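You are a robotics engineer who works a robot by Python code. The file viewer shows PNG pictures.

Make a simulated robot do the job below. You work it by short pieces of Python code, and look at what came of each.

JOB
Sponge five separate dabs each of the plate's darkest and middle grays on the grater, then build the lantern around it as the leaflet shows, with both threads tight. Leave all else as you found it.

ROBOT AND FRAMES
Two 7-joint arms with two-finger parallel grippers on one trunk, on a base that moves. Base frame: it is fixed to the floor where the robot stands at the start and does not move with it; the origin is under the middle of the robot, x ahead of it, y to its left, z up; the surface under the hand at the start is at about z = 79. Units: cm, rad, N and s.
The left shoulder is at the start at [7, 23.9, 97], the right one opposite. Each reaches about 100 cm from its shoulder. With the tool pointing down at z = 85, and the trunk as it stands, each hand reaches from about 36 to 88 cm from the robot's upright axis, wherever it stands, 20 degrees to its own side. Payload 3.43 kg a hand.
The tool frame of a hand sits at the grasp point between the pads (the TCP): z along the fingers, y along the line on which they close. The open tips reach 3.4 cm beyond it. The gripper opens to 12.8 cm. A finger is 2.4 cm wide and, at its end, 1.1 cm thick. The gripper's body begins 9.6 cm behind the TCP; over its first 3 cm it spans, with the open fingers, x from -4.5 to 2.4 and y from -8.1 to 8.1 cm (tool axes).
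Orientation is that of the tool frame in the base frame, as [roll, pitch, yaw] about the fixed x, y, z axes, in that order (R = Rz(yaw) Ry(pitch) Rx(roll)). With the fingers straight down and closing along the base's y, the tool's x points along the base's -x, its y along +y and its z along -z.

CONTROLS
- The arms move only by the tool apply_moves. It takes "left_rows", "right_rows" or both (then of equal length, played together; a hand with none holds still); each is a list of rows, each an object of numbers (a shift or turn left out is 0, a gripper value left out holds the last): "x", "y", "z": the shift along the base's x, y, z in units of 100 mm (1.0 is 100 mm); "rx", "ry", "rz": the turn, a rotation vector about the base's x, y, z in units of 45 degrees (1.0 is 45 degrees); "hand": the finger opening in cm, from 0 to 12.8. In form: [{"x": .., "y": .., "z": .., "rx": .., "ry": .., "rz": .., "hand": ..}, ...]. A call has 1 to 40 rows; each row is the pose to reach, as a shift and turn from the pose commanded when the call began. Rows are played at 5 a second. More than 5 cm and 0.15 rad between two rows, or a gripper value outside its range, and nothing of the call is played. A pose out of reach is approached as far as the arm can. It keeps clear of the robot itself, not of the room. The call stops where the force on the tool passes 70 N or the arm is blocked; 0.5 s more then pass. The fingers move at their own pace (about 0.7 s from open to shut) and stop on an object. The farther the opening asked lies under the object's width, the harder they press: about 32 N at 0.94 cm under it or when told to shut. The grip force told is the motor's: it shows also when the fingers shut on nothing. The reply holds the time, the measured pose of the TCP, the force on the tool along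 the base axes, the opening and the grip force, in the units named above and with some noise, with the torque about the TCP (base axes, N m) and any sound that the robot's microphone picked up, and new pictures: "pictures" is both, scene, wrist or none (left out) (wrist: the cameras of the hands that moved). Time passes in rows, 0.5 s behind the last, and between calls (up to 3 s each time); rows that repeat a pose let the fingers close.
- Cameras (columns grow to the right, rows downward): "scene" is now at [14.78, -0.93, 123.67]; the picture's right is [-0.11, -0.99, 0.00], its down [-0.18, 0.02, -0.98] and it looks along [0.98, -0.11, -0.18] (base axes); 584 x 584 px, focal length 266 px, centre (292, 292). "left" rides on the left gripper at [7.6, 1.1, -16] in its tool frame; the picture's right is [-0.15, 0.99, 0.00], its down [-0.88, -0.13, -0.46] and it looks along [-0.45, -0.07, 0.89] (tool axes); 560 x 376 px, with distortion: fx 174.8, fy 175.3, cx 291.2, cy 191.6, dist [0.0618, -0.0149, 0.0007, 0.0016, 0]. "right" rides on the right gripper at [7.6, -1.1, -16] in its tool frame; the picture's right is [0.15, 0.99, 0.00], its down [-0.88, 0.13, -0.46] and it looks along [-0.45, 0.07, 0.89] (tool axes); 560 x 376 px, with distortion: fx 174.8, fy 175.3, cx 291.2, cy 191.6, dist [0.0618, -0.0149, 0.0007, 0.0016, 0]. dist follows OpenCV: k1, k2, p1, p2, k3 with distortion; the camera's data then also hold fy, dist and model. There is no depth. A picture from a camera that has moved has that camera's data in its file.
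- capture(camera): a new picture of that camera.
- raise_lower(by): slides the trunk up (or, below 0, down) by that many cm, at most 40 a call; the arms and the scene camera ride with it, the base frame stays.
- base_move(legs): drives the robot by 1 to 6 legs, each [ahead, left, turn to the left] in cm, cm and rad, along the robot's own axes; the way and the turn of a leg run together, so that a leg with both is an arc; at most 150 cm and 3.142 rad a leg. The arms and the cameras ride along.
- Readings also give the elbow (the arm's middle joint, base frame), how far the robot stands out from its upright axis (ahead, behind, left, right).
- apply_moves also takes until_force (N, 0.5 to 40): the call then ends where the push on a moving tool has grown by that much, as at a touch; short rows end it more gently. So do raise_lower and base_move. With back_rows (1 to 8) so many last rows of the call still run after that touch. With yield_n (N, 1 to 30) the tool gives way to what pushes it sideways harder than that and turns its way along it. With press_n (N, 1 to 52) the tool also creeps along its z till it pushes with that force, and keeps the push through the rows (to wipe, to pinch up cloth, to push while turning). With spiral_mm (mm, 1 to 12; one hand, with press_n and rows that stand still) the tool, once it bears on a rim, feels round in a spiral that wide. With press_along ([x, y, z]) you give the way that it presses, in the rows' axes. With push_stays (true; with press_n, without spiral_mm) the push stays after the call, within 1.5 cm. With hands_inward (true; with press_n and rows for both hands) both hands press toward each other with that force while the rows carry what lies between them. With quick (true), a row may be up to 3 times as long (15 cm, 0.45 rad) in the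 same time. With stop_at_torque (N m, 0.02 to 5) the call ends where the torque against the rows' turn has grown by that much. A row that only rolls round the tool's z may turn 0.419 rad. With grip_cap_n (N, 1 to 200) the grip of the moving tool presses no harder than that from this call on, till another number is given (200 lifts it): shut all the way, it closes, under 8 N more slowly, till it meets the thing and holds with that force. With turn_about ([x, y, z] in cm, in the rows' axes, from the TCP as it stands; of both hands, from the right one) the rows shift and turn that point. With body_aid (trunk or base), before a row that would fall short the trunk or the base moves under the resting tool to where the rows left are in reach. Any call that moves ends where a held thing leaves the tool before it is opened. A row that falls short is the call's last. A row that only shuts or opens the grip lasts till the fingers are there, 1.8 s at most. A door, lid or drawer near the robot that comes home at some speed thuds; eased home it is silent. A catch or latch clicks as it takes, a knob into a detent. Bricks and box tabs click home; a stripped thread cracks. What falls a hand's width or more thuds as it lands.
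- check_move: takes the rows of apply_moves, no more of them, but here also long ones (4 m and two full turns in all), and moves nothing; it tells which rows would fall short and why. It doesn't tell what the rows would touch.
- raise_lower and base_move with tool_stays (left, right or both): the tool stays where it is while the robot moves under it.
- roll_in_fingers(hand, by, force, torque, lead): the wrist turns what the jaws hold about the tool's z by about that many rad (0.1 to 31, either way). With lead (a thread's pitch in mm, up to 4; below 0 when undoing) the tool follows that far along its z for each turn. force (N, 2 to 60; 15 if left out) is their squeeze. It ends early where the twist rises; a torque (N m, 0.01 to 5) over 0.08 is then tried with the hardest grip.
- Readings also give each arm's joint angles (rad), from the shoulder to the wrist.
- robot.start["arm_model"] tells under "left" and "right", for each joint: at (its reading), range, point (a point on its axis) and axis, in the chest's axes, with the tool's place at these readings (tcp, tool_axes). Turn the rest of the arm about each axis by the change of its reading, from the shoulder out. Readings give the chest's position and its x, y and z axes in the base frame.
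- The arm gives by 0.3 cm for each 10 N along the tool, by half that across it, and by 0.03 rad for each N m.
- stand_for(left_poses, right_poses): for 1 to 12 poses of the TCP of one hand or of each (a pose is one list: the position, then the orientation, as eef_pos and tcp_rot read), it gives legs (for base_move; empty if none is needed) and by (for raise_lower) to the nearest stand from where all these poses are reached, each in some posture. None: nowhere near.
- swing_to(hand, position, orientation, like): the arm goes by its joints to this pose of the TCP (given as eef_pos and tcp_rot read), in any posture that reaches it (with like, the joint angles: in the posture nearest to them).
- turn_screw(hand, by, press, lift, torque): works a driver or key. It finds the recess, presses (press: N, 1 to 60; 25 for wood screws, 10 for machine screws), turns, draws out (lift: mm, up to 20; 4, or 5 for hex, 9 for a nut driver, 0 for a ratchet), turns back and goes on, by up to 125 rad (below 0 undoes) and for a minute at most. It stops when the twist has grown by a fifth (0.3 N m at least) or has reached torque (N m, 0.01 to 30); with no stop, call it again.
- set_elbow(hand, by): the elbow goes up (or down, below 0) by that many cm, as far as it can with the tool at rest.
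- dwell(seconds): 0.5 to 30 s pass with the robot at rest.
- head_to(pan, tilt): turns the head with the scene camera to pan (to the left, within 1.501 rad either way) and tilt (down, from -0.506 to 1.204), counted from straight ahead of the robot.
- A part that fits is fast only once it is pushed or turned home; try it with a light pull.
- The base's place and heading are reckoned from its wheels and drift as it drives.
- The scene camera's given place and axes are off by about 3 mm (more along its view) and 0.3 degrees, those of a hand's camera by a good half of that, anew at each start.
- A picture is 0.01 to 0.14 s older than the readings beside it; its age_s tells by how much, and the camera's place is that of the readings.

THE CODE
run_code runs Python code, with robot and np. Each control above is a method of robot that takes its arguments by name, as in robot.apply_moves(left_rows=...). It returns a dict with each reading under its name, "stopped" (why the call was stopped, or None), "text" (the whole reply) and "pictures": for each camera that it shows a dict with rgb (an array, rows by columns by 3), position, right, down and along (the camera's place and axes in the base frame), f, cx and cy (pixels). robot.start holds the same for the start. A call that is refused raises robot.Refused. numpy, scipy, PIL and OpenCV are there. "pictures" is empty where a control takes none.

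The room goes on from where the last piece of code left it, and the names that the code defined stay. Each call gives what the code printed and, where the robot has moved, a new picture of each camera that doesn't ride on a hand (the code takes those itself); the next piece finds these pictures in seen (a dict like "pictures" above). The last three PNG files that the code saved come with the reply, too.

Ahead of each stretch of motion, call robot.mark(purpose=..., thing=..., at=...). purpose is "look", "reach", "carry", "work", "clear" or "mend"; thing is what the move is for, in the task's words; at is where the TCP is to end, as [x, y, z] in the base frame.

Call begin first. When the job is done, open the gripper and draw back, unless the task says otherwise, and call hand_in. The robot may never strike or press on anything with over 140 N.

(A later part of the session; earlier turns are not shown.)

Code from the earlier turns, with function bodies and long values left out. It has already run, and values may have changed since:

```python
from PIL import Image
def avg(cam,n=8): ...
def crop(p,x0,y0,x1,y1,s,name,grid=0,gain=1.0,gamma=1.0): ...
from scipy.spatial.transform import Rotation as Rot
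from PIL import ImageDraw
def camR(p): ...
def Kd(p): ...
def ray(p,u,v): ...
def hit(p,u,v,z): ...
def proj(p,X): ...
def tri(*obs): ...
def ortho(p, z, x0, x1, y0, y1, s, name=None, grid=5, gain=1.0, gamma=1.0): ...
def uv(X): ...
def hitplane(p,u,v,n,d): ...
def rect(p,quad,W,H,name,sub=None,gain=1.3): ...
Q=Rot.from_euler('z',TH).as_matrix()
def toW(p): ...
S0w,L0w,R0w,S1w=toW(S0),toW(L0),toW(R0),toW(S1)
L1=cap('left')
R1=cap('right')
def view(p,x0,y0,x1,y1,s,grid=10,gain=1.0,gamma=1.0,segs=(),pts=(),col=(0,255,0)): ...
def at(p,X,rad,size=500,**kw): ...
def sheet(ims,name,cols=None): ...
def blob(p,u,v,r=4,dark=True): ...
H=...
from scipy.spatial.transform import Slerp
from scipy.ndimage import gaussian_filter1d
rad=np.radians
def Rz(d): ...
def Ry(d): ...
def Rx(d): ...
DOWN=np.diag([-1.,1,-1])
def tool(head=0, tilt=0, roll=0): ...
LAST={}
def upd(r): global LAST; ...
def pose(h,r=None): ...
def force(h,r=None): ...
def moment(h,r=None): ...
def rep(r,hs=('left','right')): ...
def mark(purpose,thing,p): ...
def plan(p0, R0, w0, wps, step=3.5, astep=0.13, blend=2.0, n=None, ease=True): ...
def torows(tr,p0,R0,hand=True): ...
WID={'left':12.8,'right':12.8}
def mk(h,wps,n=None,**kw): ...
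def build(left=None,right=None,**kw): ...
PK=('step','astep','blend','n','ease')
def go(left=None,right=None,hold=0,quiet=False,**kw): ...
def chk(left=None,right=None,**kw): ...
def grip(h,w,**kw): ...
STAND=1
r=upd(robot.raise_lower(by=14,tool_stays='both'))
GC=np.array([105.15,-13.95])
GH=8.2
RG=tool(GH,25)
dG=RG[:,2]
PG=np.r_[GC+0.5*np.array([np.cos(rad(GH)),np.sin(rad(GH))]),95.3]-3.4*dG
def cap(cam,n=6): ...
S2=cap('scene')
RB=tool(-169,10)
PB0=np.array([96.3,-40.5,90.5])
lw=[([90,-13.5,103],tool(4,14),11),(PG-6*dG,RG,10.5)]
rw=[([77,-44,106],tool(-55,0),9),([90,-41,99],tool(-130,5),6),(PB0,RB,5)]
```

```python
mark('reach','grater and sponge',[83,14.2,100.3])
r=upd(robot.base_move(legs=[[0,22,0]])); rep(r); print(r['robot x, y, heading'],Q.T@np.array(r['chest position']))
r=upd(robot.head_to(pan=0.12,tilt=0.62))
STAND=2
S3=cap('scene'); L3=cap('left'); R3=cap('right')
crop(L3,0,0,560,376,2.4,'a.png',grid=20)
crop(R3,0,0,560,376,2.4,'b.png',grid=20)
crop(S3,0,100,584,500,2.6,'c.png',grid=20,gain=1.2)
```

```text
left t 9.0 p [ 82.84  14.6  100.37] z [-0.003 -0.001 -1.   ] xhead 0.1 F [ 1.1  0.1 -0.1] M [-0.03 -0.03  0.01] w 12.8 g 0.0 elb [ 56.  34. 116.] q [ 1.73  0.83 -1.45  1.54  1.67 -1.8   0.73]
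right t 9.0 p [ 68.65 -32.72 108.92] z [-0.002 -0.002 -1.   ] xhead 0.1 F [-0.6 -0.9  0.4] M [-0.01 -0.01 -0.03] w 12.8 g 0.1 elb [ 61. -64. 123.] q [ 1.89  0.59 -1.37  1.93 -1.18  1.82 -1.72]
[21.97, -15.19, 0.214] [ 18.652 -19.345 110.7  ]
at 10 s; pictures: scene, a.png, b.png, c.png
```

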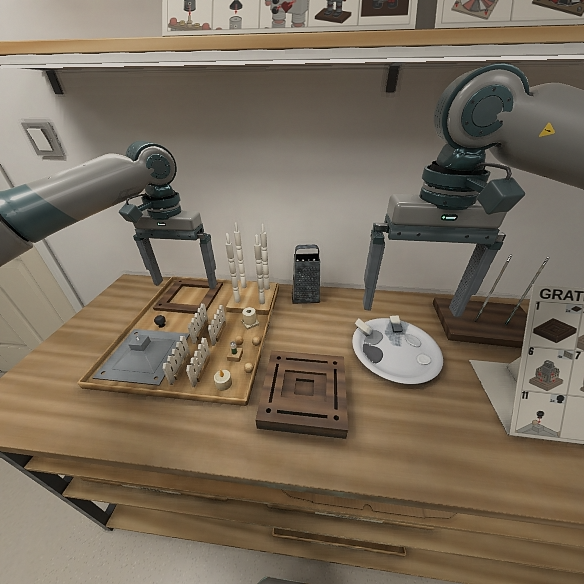

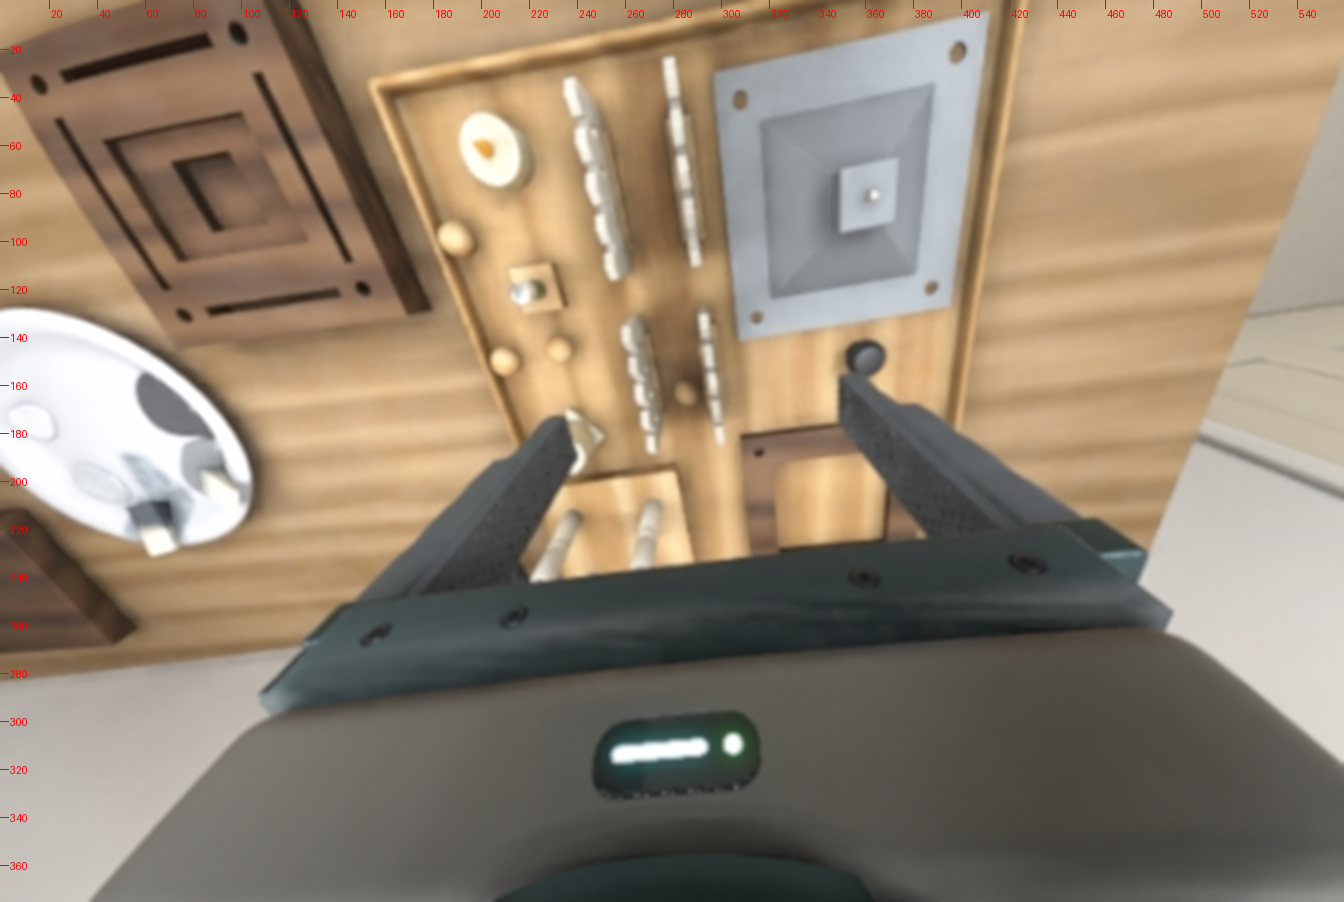

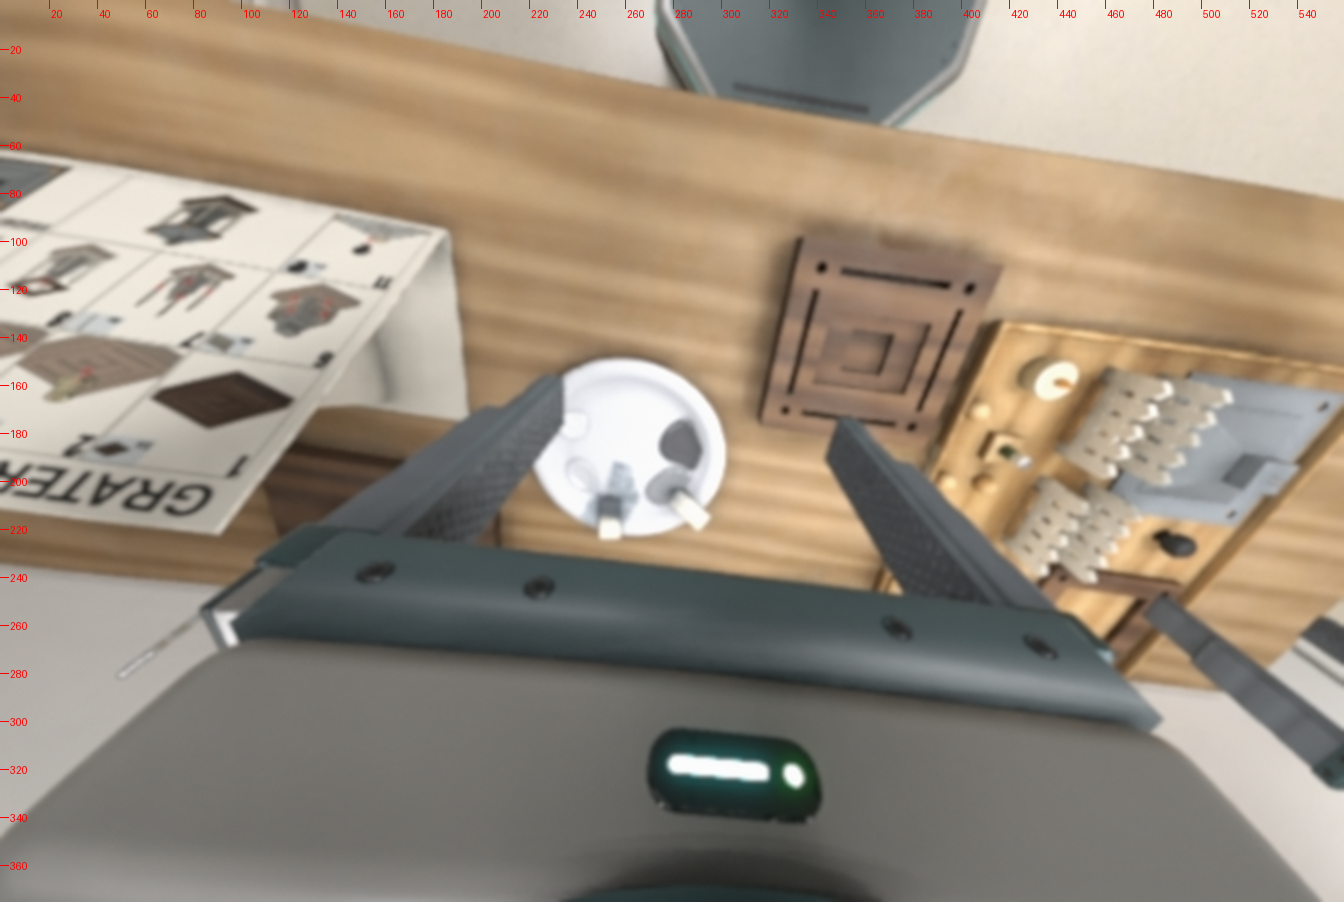

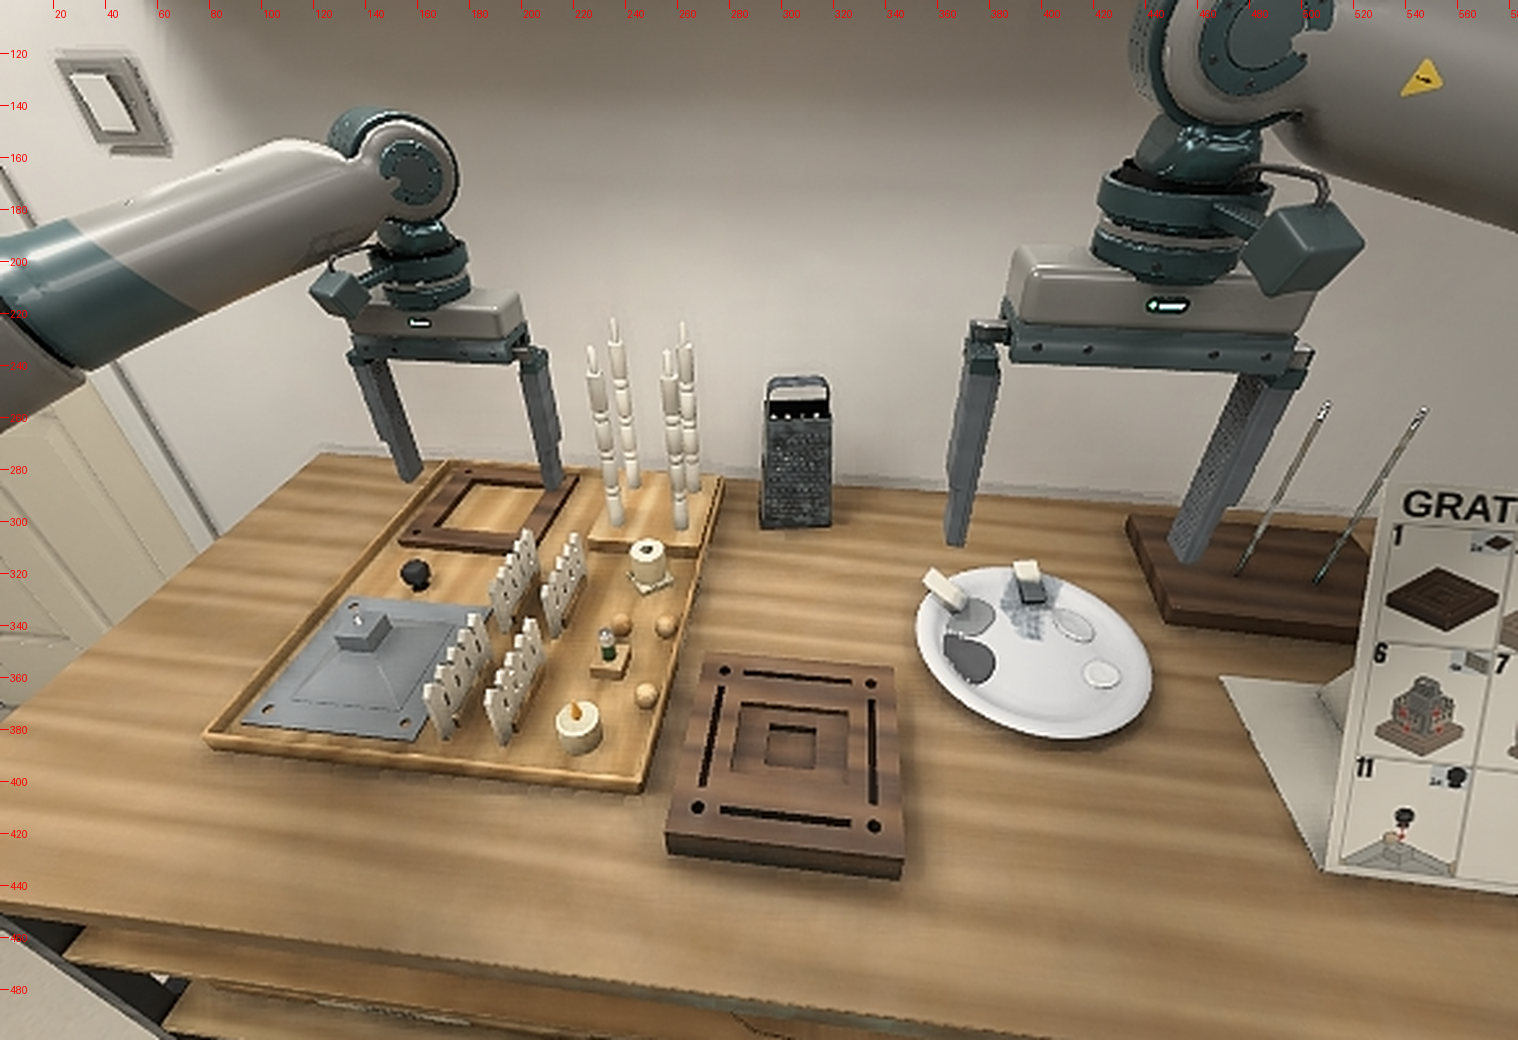

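```python
for p,c,s in [(S0w,'scene',0),(L0w,'left',0),(R0w,'right',0),(S1w,'scene',1),(L1,'left',1),(R1,'right',1)]: p['cam']=c; p['stand']=s
V=dict(S0=S0w,L0=L0w,R0=R0w,S1=S1w,L1=L1,R1=R1,S2=S2,S3=S3,L3=L3,R3=R3)
def blobf(p,u,v,r,f):
    g=f(p['rgb'].astype(float))
    for _ in range(4):
        x,y=int(round(u)),int(round(v)); w=g[y-r:y+r+1,x-r:x+r+1]
        if w.shape!=(2*r+1,2*r+1): return None
        bg=np.median(np.r_[w[0],w[-1],w[:,0],w[:,-1]]); m=np.clip(w-bg-0.4*(w.max()-bg),0,None)
        yy,xx=np.mgrid[y-r:y+r+1,x-r:x+r+1]; u,v=(m*xx).sum()/m.sum(),(m*yy).sum()/m.sum()
    return u,v
dark=lambda a:-a.mean(2); brown=lambda a:a[...,0]-a[...,2]
PT={'bFR':([75.1,-23.1,82.3],dark),'bFL':([75.05,-9.3,82.3],dark),'bNR':([61.4,-23.1,82.3],dark),'bNL':([61.4,-9.4,82.3],dark)}
for k,a,b in [('rNR',(308,41.3),(155.5,377.3)),('rNL',(398.7,21.3),(102.7,372)),('rFR',(314.7,131.7),None),('rFL',(387.5,119.3),None)]:
    X=hit(L3,*a,79.8); PT[k]=(X,brown); print(k,X, tri((L3,*a),(S3,*b)) if b else '')
X=hit(L3,315.6,187.8,80.5); print(X); PT['fNR']=(X,dark)
X=hit(L1,495.5,165.5,80.5); print(X); PT['fNL']=(X,dark)
OBS=[]; ims=[]
for k,(X,f) in PT.items():
    for vn,p in V.items():
        q=proj(p,np.array(X)); h,w=p['rgb'].shape[:2]
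        im=Image.new('RGB',(130,130))
        if 6<q[0]<w-6 and 6<q[1]<h-6:
            b=blobf(p,*q,4,f)
            if b:
                x,y=int(round(q[0])),int(round(q[1])); im=view(p,x-10,y-10,x+10,y+10,6.5,grid=0); d=ImageDraw.Draw(im)
                U,W=(b[0]-x+10.5)*6.5,(b[1]-y+10.5)*6.5; d.ellipse([U-2,W-2,U+2,W+2],fill=(255,0,0)); d.text((2,2),k+' '+vn,fill=(0,255,0))
                OBS.append((k,vn,*b))
        ims.append(im)
sheet(ims,'a.png',len(V))
```

```text
rNR [67.576 19.44  79.8  ] (array([67.726, 19.188, 79.591]), [array([-1.6,  1.9]), array([-1.5,  0.3])])
rNL [67.479 33.269 79.8  ] (array([67.658, 32.931, 79.66 ]), [array([-3. ,  2.4]), array([-2., -0.])])
rFR [81.325 19.483 79.8  ] 
rFL [81.242 33.308 79.8  ] 
[93.381 18.63  80.5  ]
[93.499 32.587 80.5  ]
at 10 s; pictures: a.png
```

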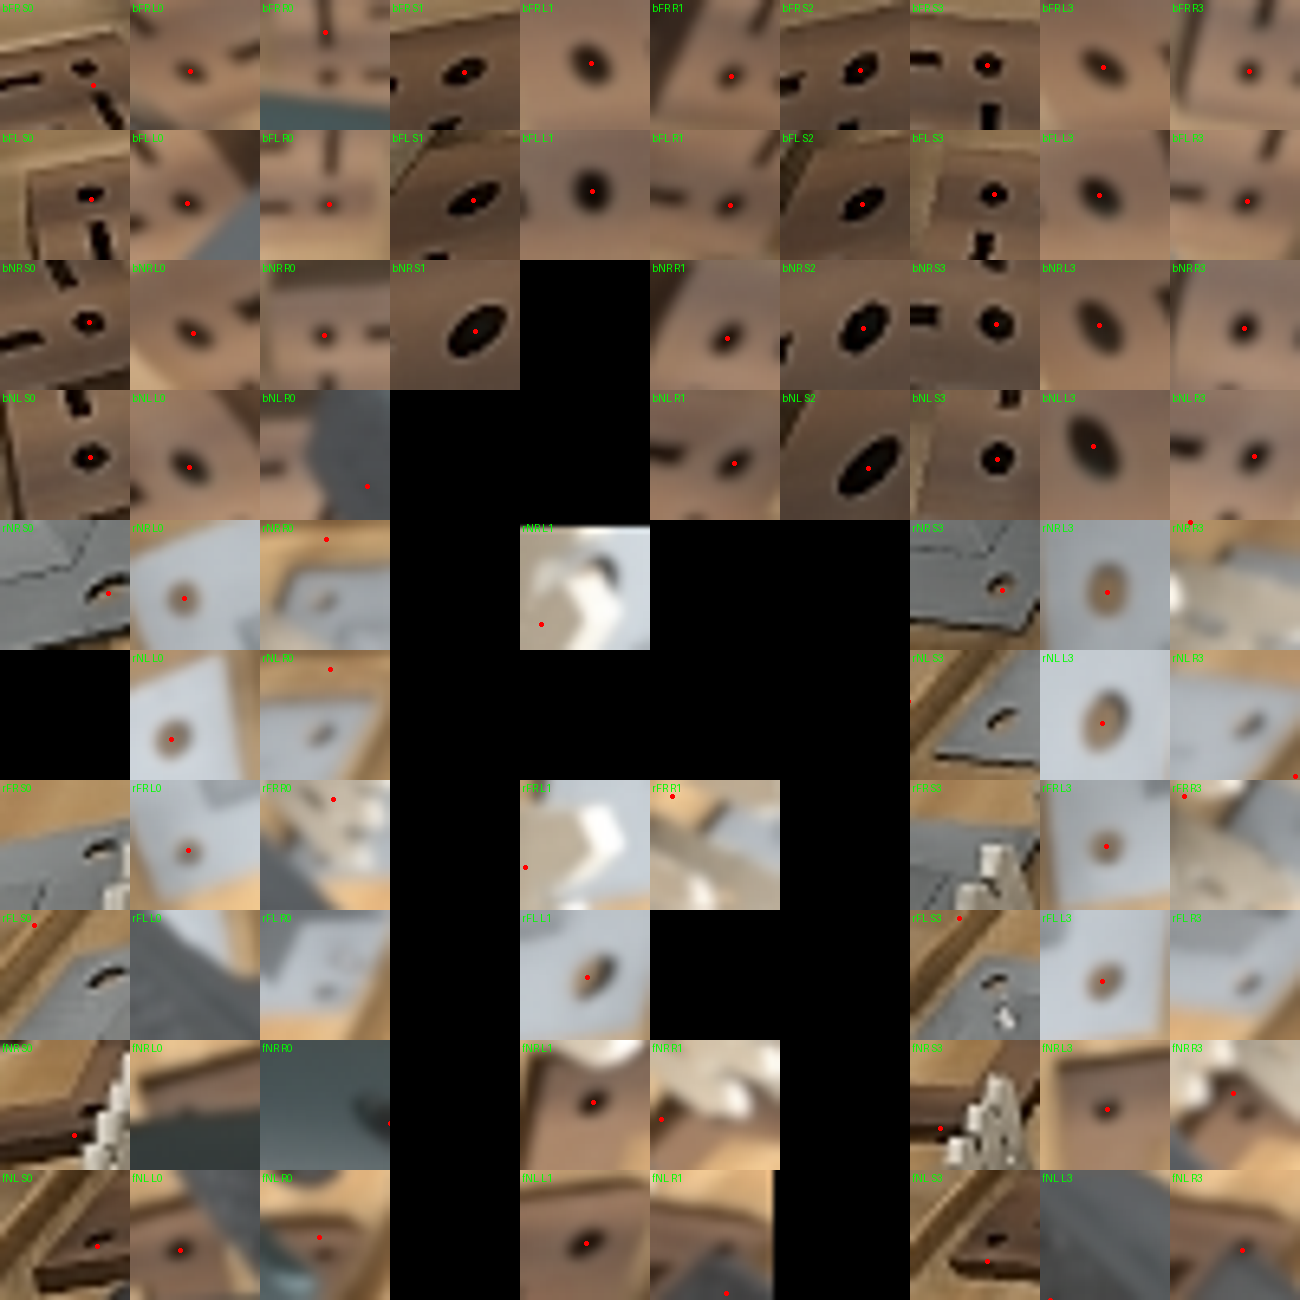

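```python
from scipy.optimize import least_squares
good={'bFR':'L0 S1 L1 R1 S2 S3 L3 R3','bFL':'L0 R0 S1 L1 R1 S2 S3 L3 R3','bNR':'S0 L0 R0 S1 R1 S2 S3 L3 R3','bNL':'S0 L0 R1 S2 S3 L3 R3','rNR':'L0 L3','rNL':'L0','rFR':'L0 L3','rFL':'L3','fNR':'L1 L3','fNL':'L0 L1'}
OB=[o for o in OBS if o[1] in good[o[0]].split()]
for k,vn,U,W in [('bFR','S0',84,68),('bFR','R0',67,77),('bFL','S0',90,64),('rNR','S3',91,66),('rNL','S3',91,70),('rNL','R3',80,75),('rNL','R0',61,85),('rFL','S3',84,73),('rFL','L1',73,67),('rFL','R3',77,74),('rNL','L3',66,70),('fNL','S3',86,70),('fNL','S0',98,70),('rFL','S0',106,69)]:
    q=np.round(proj(V[vn],np.array(PT[k][0]))); OB.append((k,vn,q[0]+U/6.5-10.5,q[1]+W/6.5-10.5))
CAL={c:np.zeros(6) for c in ('scene','left','right')}; STD={0:np.zeros(3),1:np.zeros(3),2:np.zeros(3)}
PIV={0:np.array([0,0,0.]),1:np.array([18,-42,0.]),2:np.array([18,-20,0.])}
def fix(p,cal=None,std=None,e=None):
    cal=cal or CAL; std=std or STD
    raw=p.get('raw',p); q=dict(raw); q['raw']=raw
    c=cal[raw['cam']]; R=camR(raw); o=np.array(raw['position'])+R@c[:3]; R=R@Rot.from_rotvec(c[3:]).as_matrix()
    if e is not None: o=o+e[:3]; R=Rot.from_rotvec(e[3:]).as_matrix()@R
    s=std[raw['stand']]; Z=Rz(np.degrees(s[2])); pv=PIV[raw['stand']]
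    o=Z@(o-pv)+pv+[s[0],s[1],0]; R=Z@R
    q['position']=o; q['right'],q['down'],q['along']=R.T
    q['cx']=raw['cx']-0.5; q['cy']=raw['cy']-0.5
    return q
XP={k:np.array(v[0],float) for k,v in PT.items()}
def BA(verbose=True,ref=2):
    global CAL,STD
    ks=sorted({o[0] for o in OB}); cams=list(CAL); sts=[s for s in STD if s!=ref]; vs=sorted({o[1] for o in OB})
    x0=np.r_[np.concatenate([CAL[c] for c in cams]),np.concatenate([STD[s] for s in sts]),np.zeros(6*len(vs)),np.concatenate([XP[k] for k in ks])]
    def un(x):
        cal={c:x[6*i:6*i+6] for i,c in enumerate(cams)}; j=18
        std={s:x[j+3*i:j+3*i+3] for i,s in enumerate(sts)}; std[ref]=np.zeros(3); j+=3*len(sts)
        e={v:x[j+6*i:j+6*i+6] for i,v in enumerate(vs)}; j+=6*len(vs)
        return cal,std,e,{k:x[j+3*i:j+3*i+3] for i,k in enumerate(ks)}
    byv={v:[o for o in OB if o[1]==v] for v in vs}
    def res(x,det=False):
        cal,std,e,X=un(x); out=[]; D=[]
        for v in vs:
            d=proj(fix(V[v],cal,std,e[v]),np.array([X[o[0]] for o in byv[v]]))-np.array([o[2:4] for o in byv[v]]); out.append(d.ravel()/0.3); D.append((v,d))
            out.append(e[v]/np.r_[[.03]*3,[.001]*3])
        if det: return D
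        for c in cams: out.append(cal[c]/(np.r_[.3,.3,.5,[rad(.3)]*3]*(1 if c=='scene' else .6)))
        for s in sts: out.append(std[s]/[1,1,.02])
        return np.concatenate(out)
    s=least_squares(res,x0,loss='soft_l1',x_scale='jac')
    CAL,STD,e,X=un(s.x); XP.update(X)
    sd=np.sqrt(np.diag(np.linalg.inv(s.jac.T@s.jac)))
    for i,c in enumerate(cams): print(c,CAL[c][:3],np.degrees(CAL[c][3:]),'sd',sd[6*i:6*i+3],np.degrees(sd[6*i+3:6*i+6]))
    print(STD)
    if verbose:
        print({v:round(float(np.sqrt((d**2).mean())),2) for v,d in res(s.x,True)})
        for k in ks: print(k,XP[k])
BA()
F=lambda n:fix(V[n])
def T(*o): 
    X,r=tri(*[(F(n) if isinstance(n,str) else fix(n),u,v) for n,u,v in o]); return X.round(2),np.array(r).tolist()
sheet([at(F(n),[91,-36,81],8,600) for n in ('S1','L1','R1','S3','L3','R3')],'a.png',3)
sheet([at(F(n),[105,-14,89],12,700,gain=1.4) for n in ('S0','S1','S2','S3')],'b.png',2)
```

```text
scene [-0.497 -0.202  0.168] [ 0.184 -0.127  0.226] sd [0.215 0.197 0.198] [0.16  0.149 0.116]
left [-0.054 -0.022  0.055] [-0.304  0.006 -0.071] sd [0.174 0.142 0.203] [0.203 0.108 0.118]
right [-0.12  -0.014  0.209] [ 0.008 -0.059 -0.054] sd [0.186 0.141 0.197] [0.141 0.124 0.12 ]
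{0: array([-0.143,  0.448, -0.001]), 1: array([-0.027,  0.067, -0.   ]), 2: array([0., 0., 0.])}
{'L0': 0.13, 'L1': 0.12, 'L3': 0.15, 'R0': 0.15, 'R1': 0.09, 'R3': 0.11, 'S0': 0.06, 'S1': 0.05, 'S2': 0.04, 'S3': 0.1}
bFL [75.229 -9.205 82.629]
bFR [ 75.317 -22.841  82.621]
bNL [61.584 -9.283 82.574]
bNR [ 61.679 -22.922  82.557]
fNL [93.66  32.24  80.936]
fNR [93.505 18.654 80.851]
rFL [81.467 33.087 80.033]
rFR [81.527 19.413 79.96 ]
rNL [67.785 32.872 80.211]
rNR [67.91  19.328 80.04 ]
at 10 s; pictures: a.png, b.png
```

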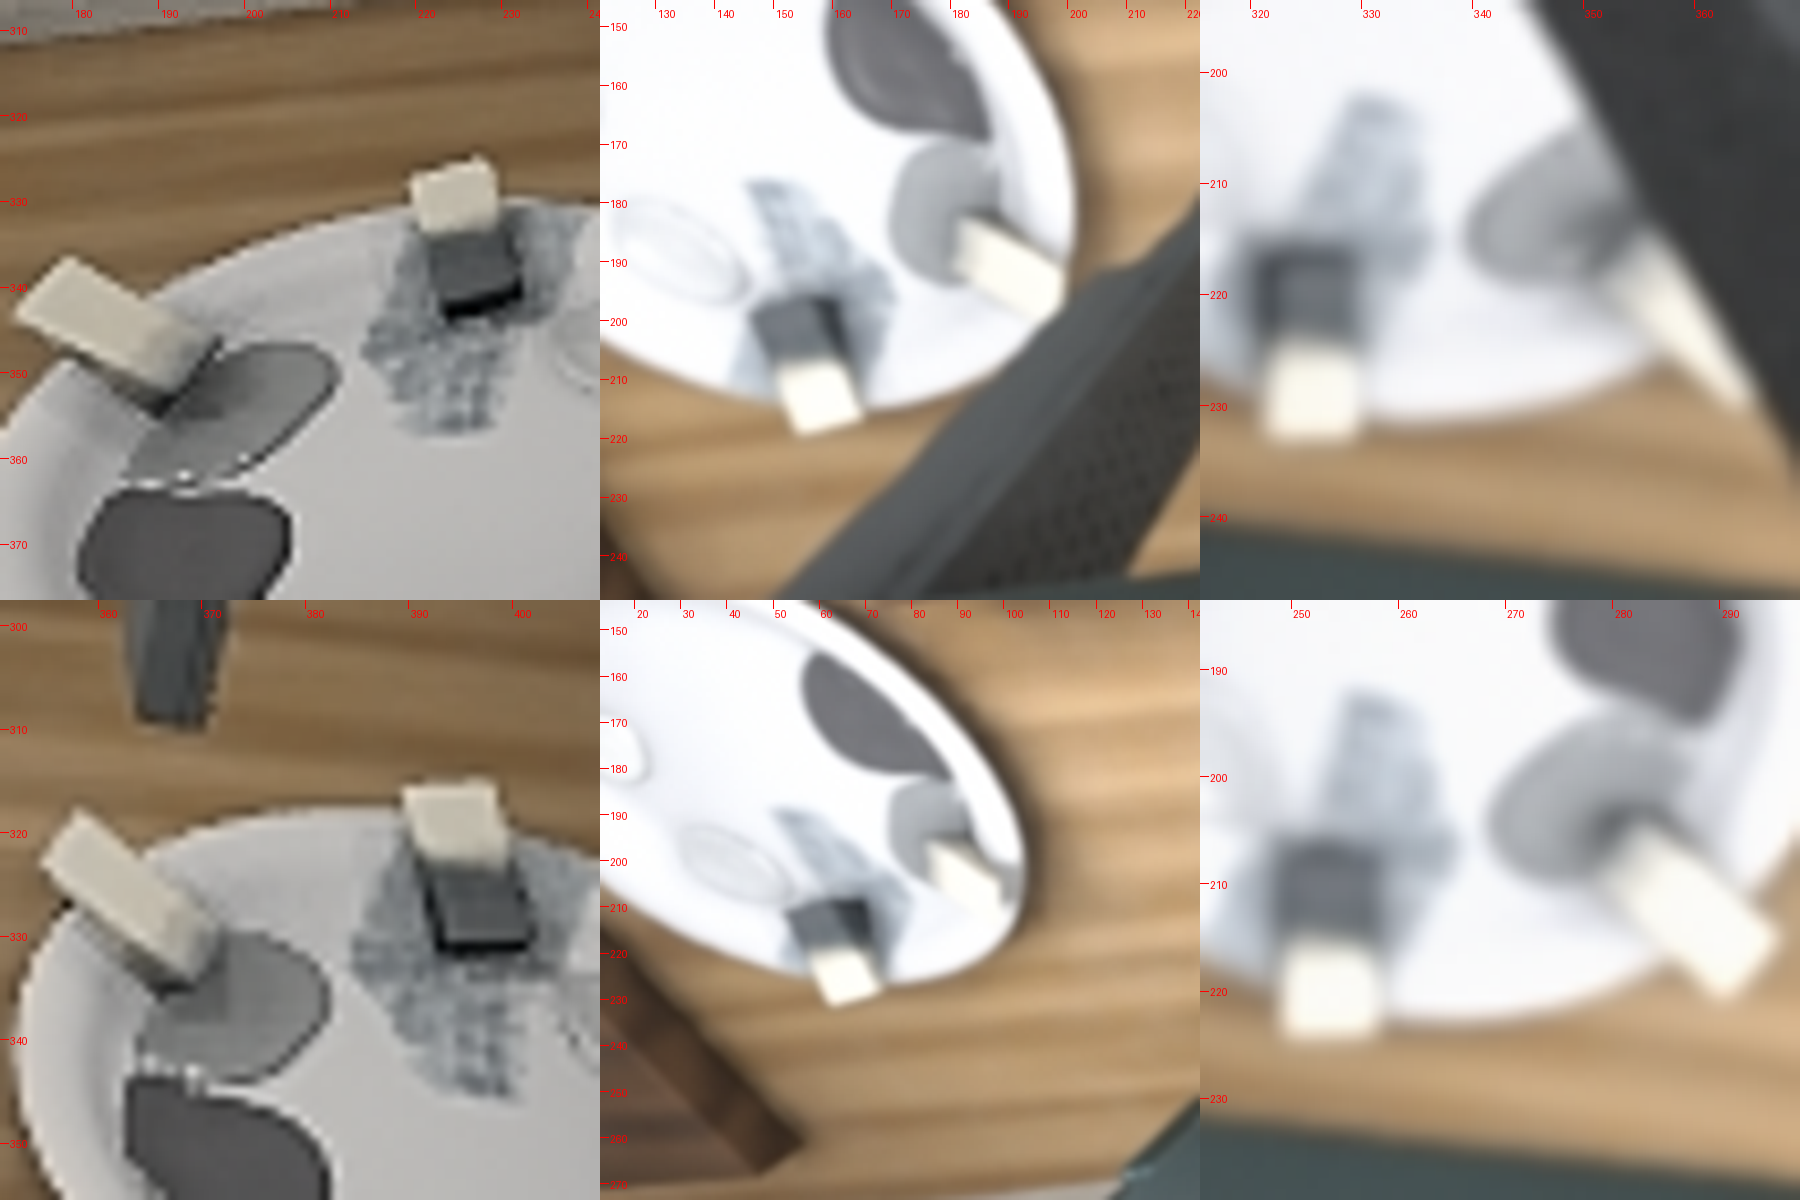

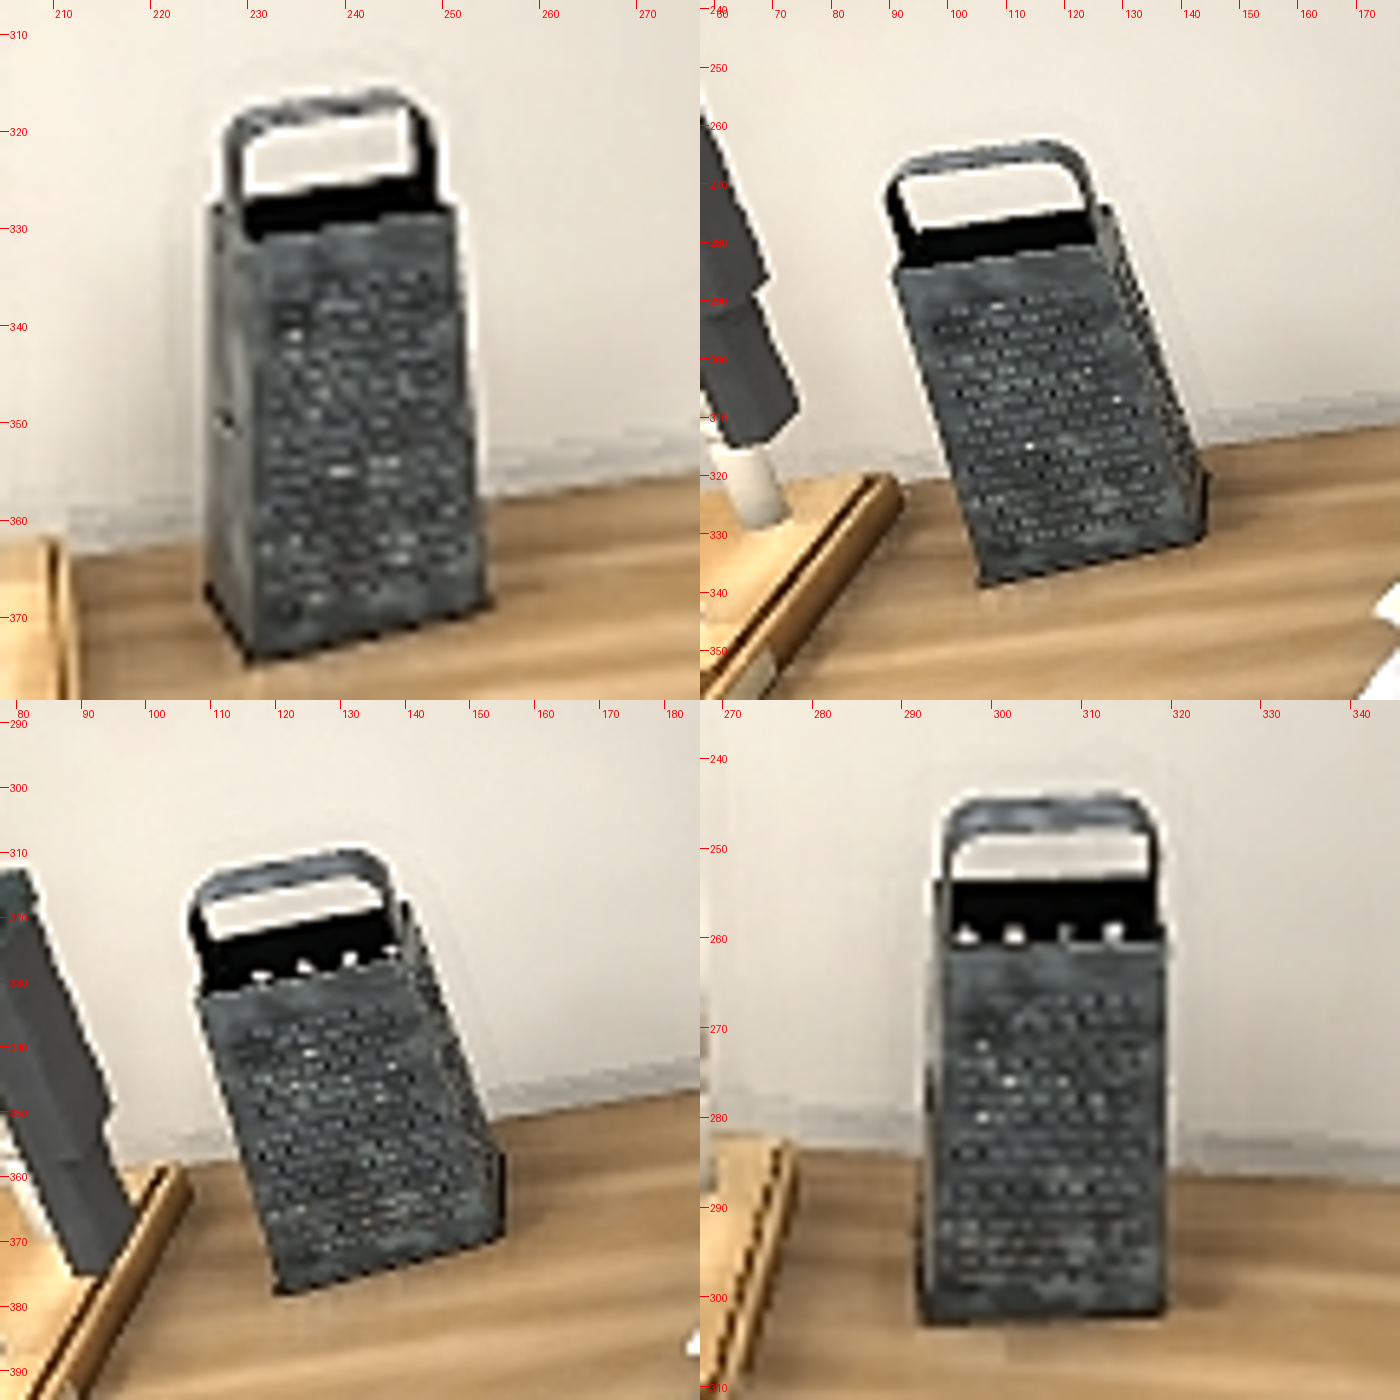

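```python
def gpts(g):
    cx,cy,yaw,z0,Hh,wb,db,wt,dt=g; o={}
    for a,sa in (('F',-1),('B',1)):
        for b,sb in (('L',1),('R',-1)):
            o[a+b+'b']=np.array([cx,cy,z0])+Rz(yaw)@[sa*db/2,sb*wb/2,0]
            o[a+b+'t']=np.array([cx,cy,z0])+Rz(yaw)@[sa*dt/2,sb*wt/2,Hh]
    return o
go_=[('S0','FLb',230,375.1),('S0','FRb',255.5,369),('S0','BLb',225.6,367.9),('S0','FLt',229.5,331.4),('S0','FRt',251.5,327.6),('S0','BLt',226,327.6),
('S1','FLb',105.2,339.7),('S1','FRb',143.8,331.6),('S1','BRb',145.1,320),('S1','FLt',90.8,284.8),('S1','BRt',128,273.7),
('S2','FLb',119.9,378.7),('S2','FRb',155.1,369.9),('S2','BRb',155.4,356.8),('S2','FLt',107.9,332.4),('S2','BRt',140.3,317.8),
('S3','FLb',292.3,303.4),('S3','FRb',319.6,302.3),('S3','BLt',293.6,253.4),('S3','FRt',319.6,260.3),('L1','FLb',294.5,215.7),('L1','FRb',261.3,223.7)]
FV={n:F(n) for n in V}
s=least_squares(lambda g:np.concatenate([proj(FV[v],gpts(g)[k])-[a,b] for v,k,a,b in go_]),[105,-14,8,79,15.4,9,6.8,7.4,5.2]); G=s.x
print(G,np.sqrt((s.fun**2).mean()))
def gsegs(g,hh=4.0,hw=3.6,sw=0.8):
    o=gpts(g); S=[[o[k+l] for k in ('FL','FR','BR','BL','FL')] for l in 'bt']+[[o[k+'b'],o[k+'t']] for k in ('FL','FR','BR','BL')]
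    c=np.array([g[0],g[1],g[3]+g[4]])
    for s in (-sw,sw): S.append([c+Rz(g[2])@np.array([s,y,z]) for y,z in [(hw,0),(hw,hh-1.2),(hw-.35,hh-.35),(hw-1.2,hh),(-hw+1.2,hh),(-hw+.35,hh-.35),(-hw,hh-1.2),(-hw,0)]])
    return S
sheet([at(F(n),[105,-14,90],12,600,gain=1.4,segs=gsegs(G)) for n in ('S0','S1','S2','S3')],'b.png',2)
print('B tailL',T(('S1',219.4,326.9),('L1',165.5,216.6),('R1',329.9,233.1),('S3',389.4,315.6),('L3',73.5,228),('R3',258.3,224.5)))
print('B tailR',T(('S1',228.4,324.6),('L1',154.2,219.6),('R1',321.5,233.1),('S3',398.2,315),('L3',62.5,231.8),('R3',249,224.5)))
print('B tipL',T(('S1',222.9,341.8),('S3',393.4,330.6)), 'R',T(('S1',232.4,339.3),('S3',402.2,330.1)))
print('B tip bottom L',T(('S1',223.5,344.3),('S3',393,332.4)), 'R',T(('S1',232.6,341.6),('S3',402,331.9)))
print('A tail near',T(('S1',173,342.7),('S3',354.3,322.9),('R3',295.6,215)))
print('A tail far',T(('S1',179.5,336.4),('S3',358.2,317.7),('R3',290.5,221)))
print('A tip near',T(('S1',190.7,352.6),('S3',368,335)),'far',T(('S1',197.2,345.8),('S3',372,329.7)))
ortho(F('R3'),79.5,72,98,-53,-27,35,'a.png',grid=2)
```

```text
[105.437 -13.474   9.305  79.063  15.396   9.18    6.573   7.583   4.688] 0.21609716409152238
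B tailL (array([ 95.36, -39.14,  81.94]), [[-0.5, 0.4], [-0.2, 0.5], [-0.1, -0.2], [-0.2, -0.4], [-0.0, 0.1], [-0.3, -0.4]])
B tailR (array([ 95.63, -41.72,  82.2 ]), [[0.2, -0.0], [0.0, 0.6], [0.0, 0.0], [0.0, -0.4], [0.2, -0.8], [0.2, -0.2]])
B tipL (array([ 90.76, -39.88,  80.29]), [[-0.1, 0.3], [0.1, -0.3]]) R (array([ 90.99, -42.29,  80.49]), [[-0.1, 0.2], [0.1, -0.2]])
B tip bottom L (array([ 90.85, -39.95,  79.46]), [[-0.1, 0.2], [0.1, -0.2]]) R (array([ 90.74, -42.29,  79.99]), [[-0.0, 0.1], [0.0, -0.1]])
A tail near (array([ 89.88, -28.53,  82.78]), [[-0.3, 0.3], [0.1, -0.1], [-0.1, 0.1]])
A tail far (array([ 92.11, -29.73,  82.88]), [[-0.3, 0.2], [-0.0, -0.1], [-0.3, 0.0]])
A tip near (array([ 87.75, -32.4 ,  80.68]), [[-0.1, 0.4], [0.1, -0.3]]) far (array([ 89.96, -33.75,  80.76]), [[-0.1, 0.4], [0.2, -0.4]])
at 10 s; pictures: b.png, a.png
```

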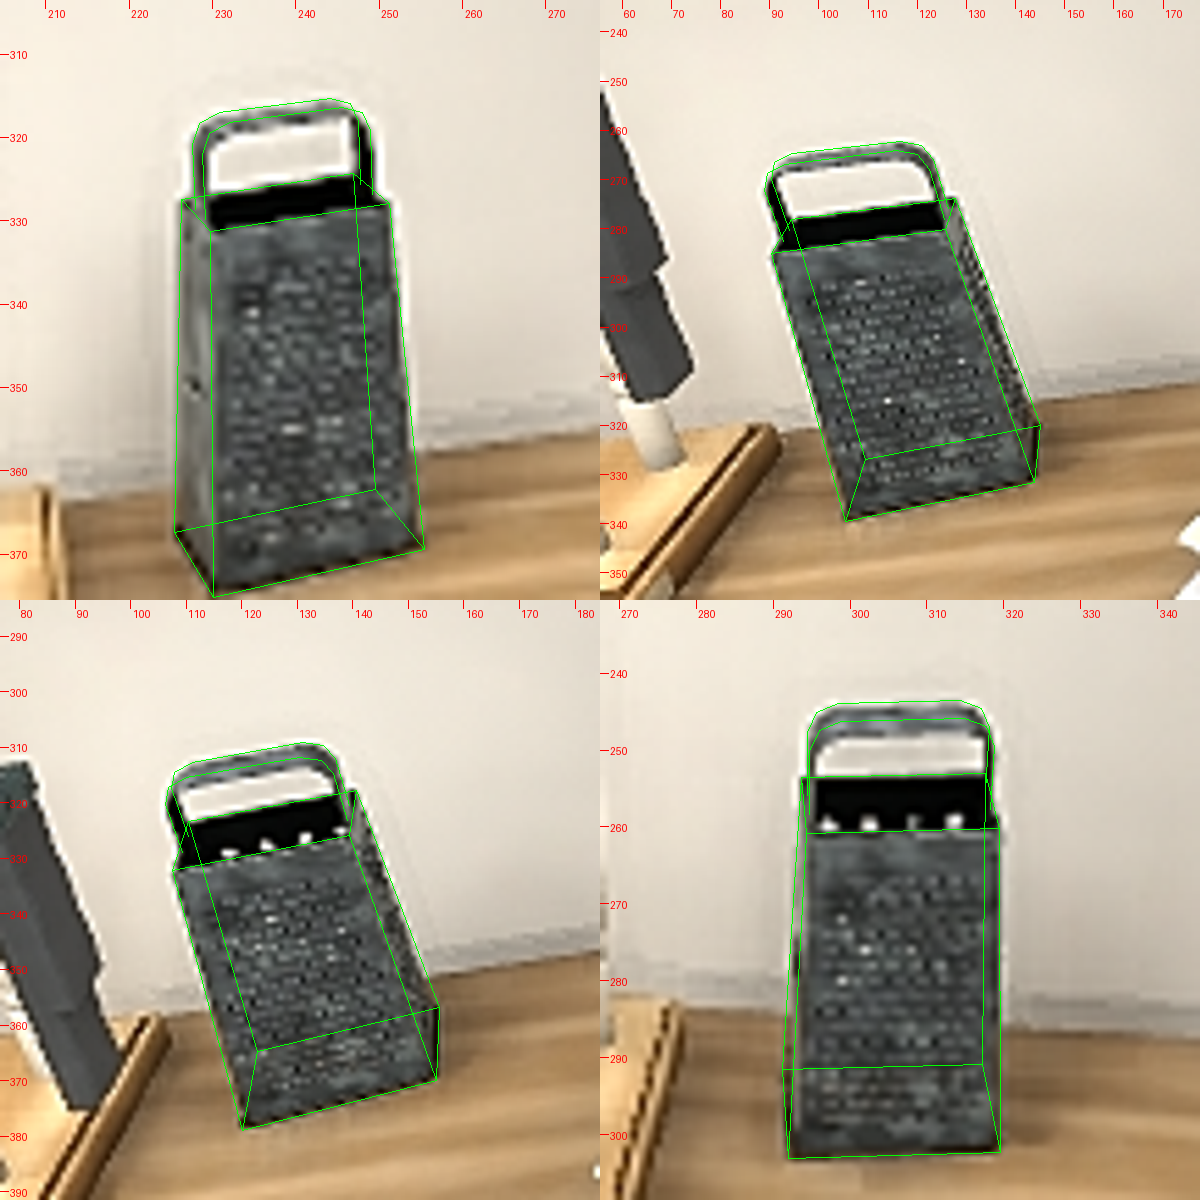

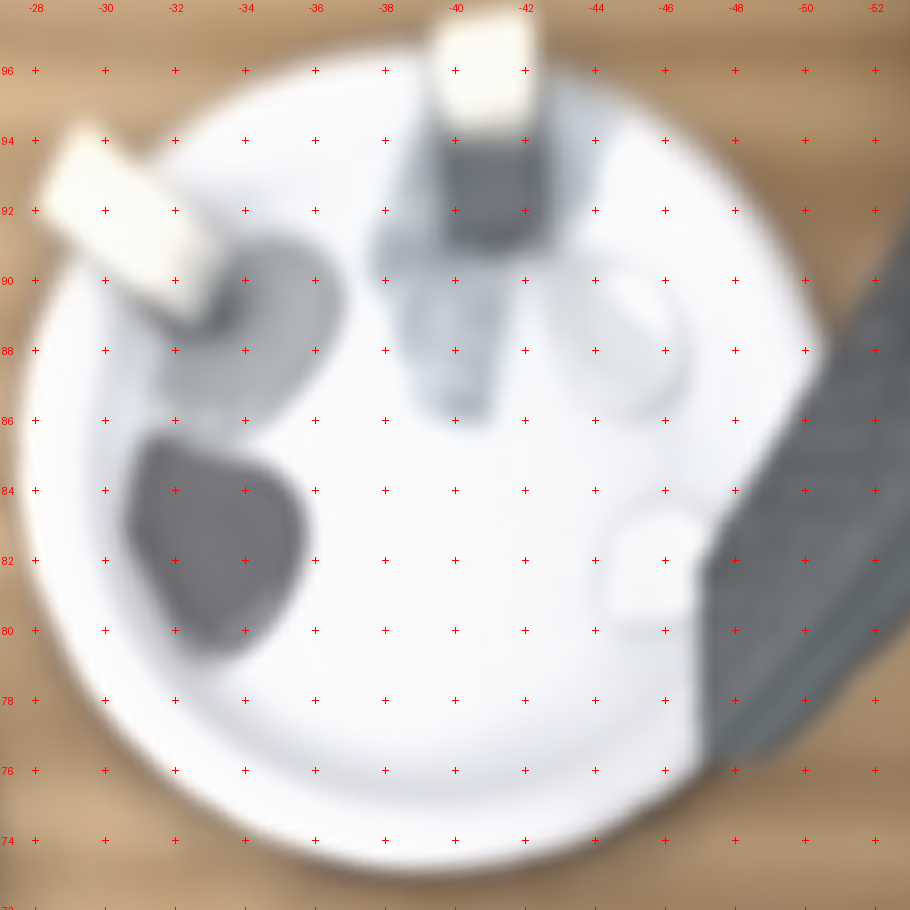

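```python
GH=G[2]; RG=tool(GH,25); dG=RG[:,2]; hG=Rz(GH)[:,0]
PG=np.r_[G[:2]+0.55*hG[:2],95.35]-3.4*dG
RB=tool(-172,10); PB0=np.array([96.2,-40.3,89.5])
lw=[([85,-7,102.5],tool(2,8),11.5),([92,-14.5,103.5],tool(7,20),10.5),(PG-6*dG,RG,10)]
rw=[([80,-37,104],tool(-65,0),9),([91,-40,97],tool(-135,4),6),(PB0,RB,5)]
chk(left=lw,right=rw)
b=build(left=lw,right=rw)
if 'every row' in robot.check_move(**b)['text']:
    mark('reach','grater and dark sponge',PG-6*dG)
    r=go(left=lw,right=rw)
    V['S4']=cap('scene'); V['L4']=cap('left'); V['R4']=cap('right')
    view(F('L4'),100,0,480,300,3,grid=20,segs=gsegs(G,3.7)).save('a.png')
    view(F('R4'),100,0,480,300,3,grid=20).save('b.png')
```

```text
rows [26, 26] every row is in reach
left t 17.5 p [102.05 -13.99 104.04] z [ 0.415  0.067 -0.907] xhead 9.3 F [ 0.2 -0.4 -0.6] M [0.   0.02 0.01] w 10.05 g 0.2 elb [ 67.   7. 119.] q [ 1.77  0.13 -1.52  0.96  1.32 -1.51  0.99]
right t 17.5 p [ 96.13 -40.41  89.73] z [-0.171 -0.025 -0.985] xhead -172.0 F [0.1 1.3 0. ] M [0.01 0.01 0.05] w 5.15 g 0.1 elb [ 67. -50. 115.] q [ 1.7   0.23 -1.87  0.66 -1.24  1.66  0.27]
  stopped: None ["left joints allow a turn about the tool's z of: [3.84, -2.094]", "right joints allow a turn about the tool's z of: [2.793, -3.142]"]
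at 18 s; pictures: scene, a.png, b.png
```

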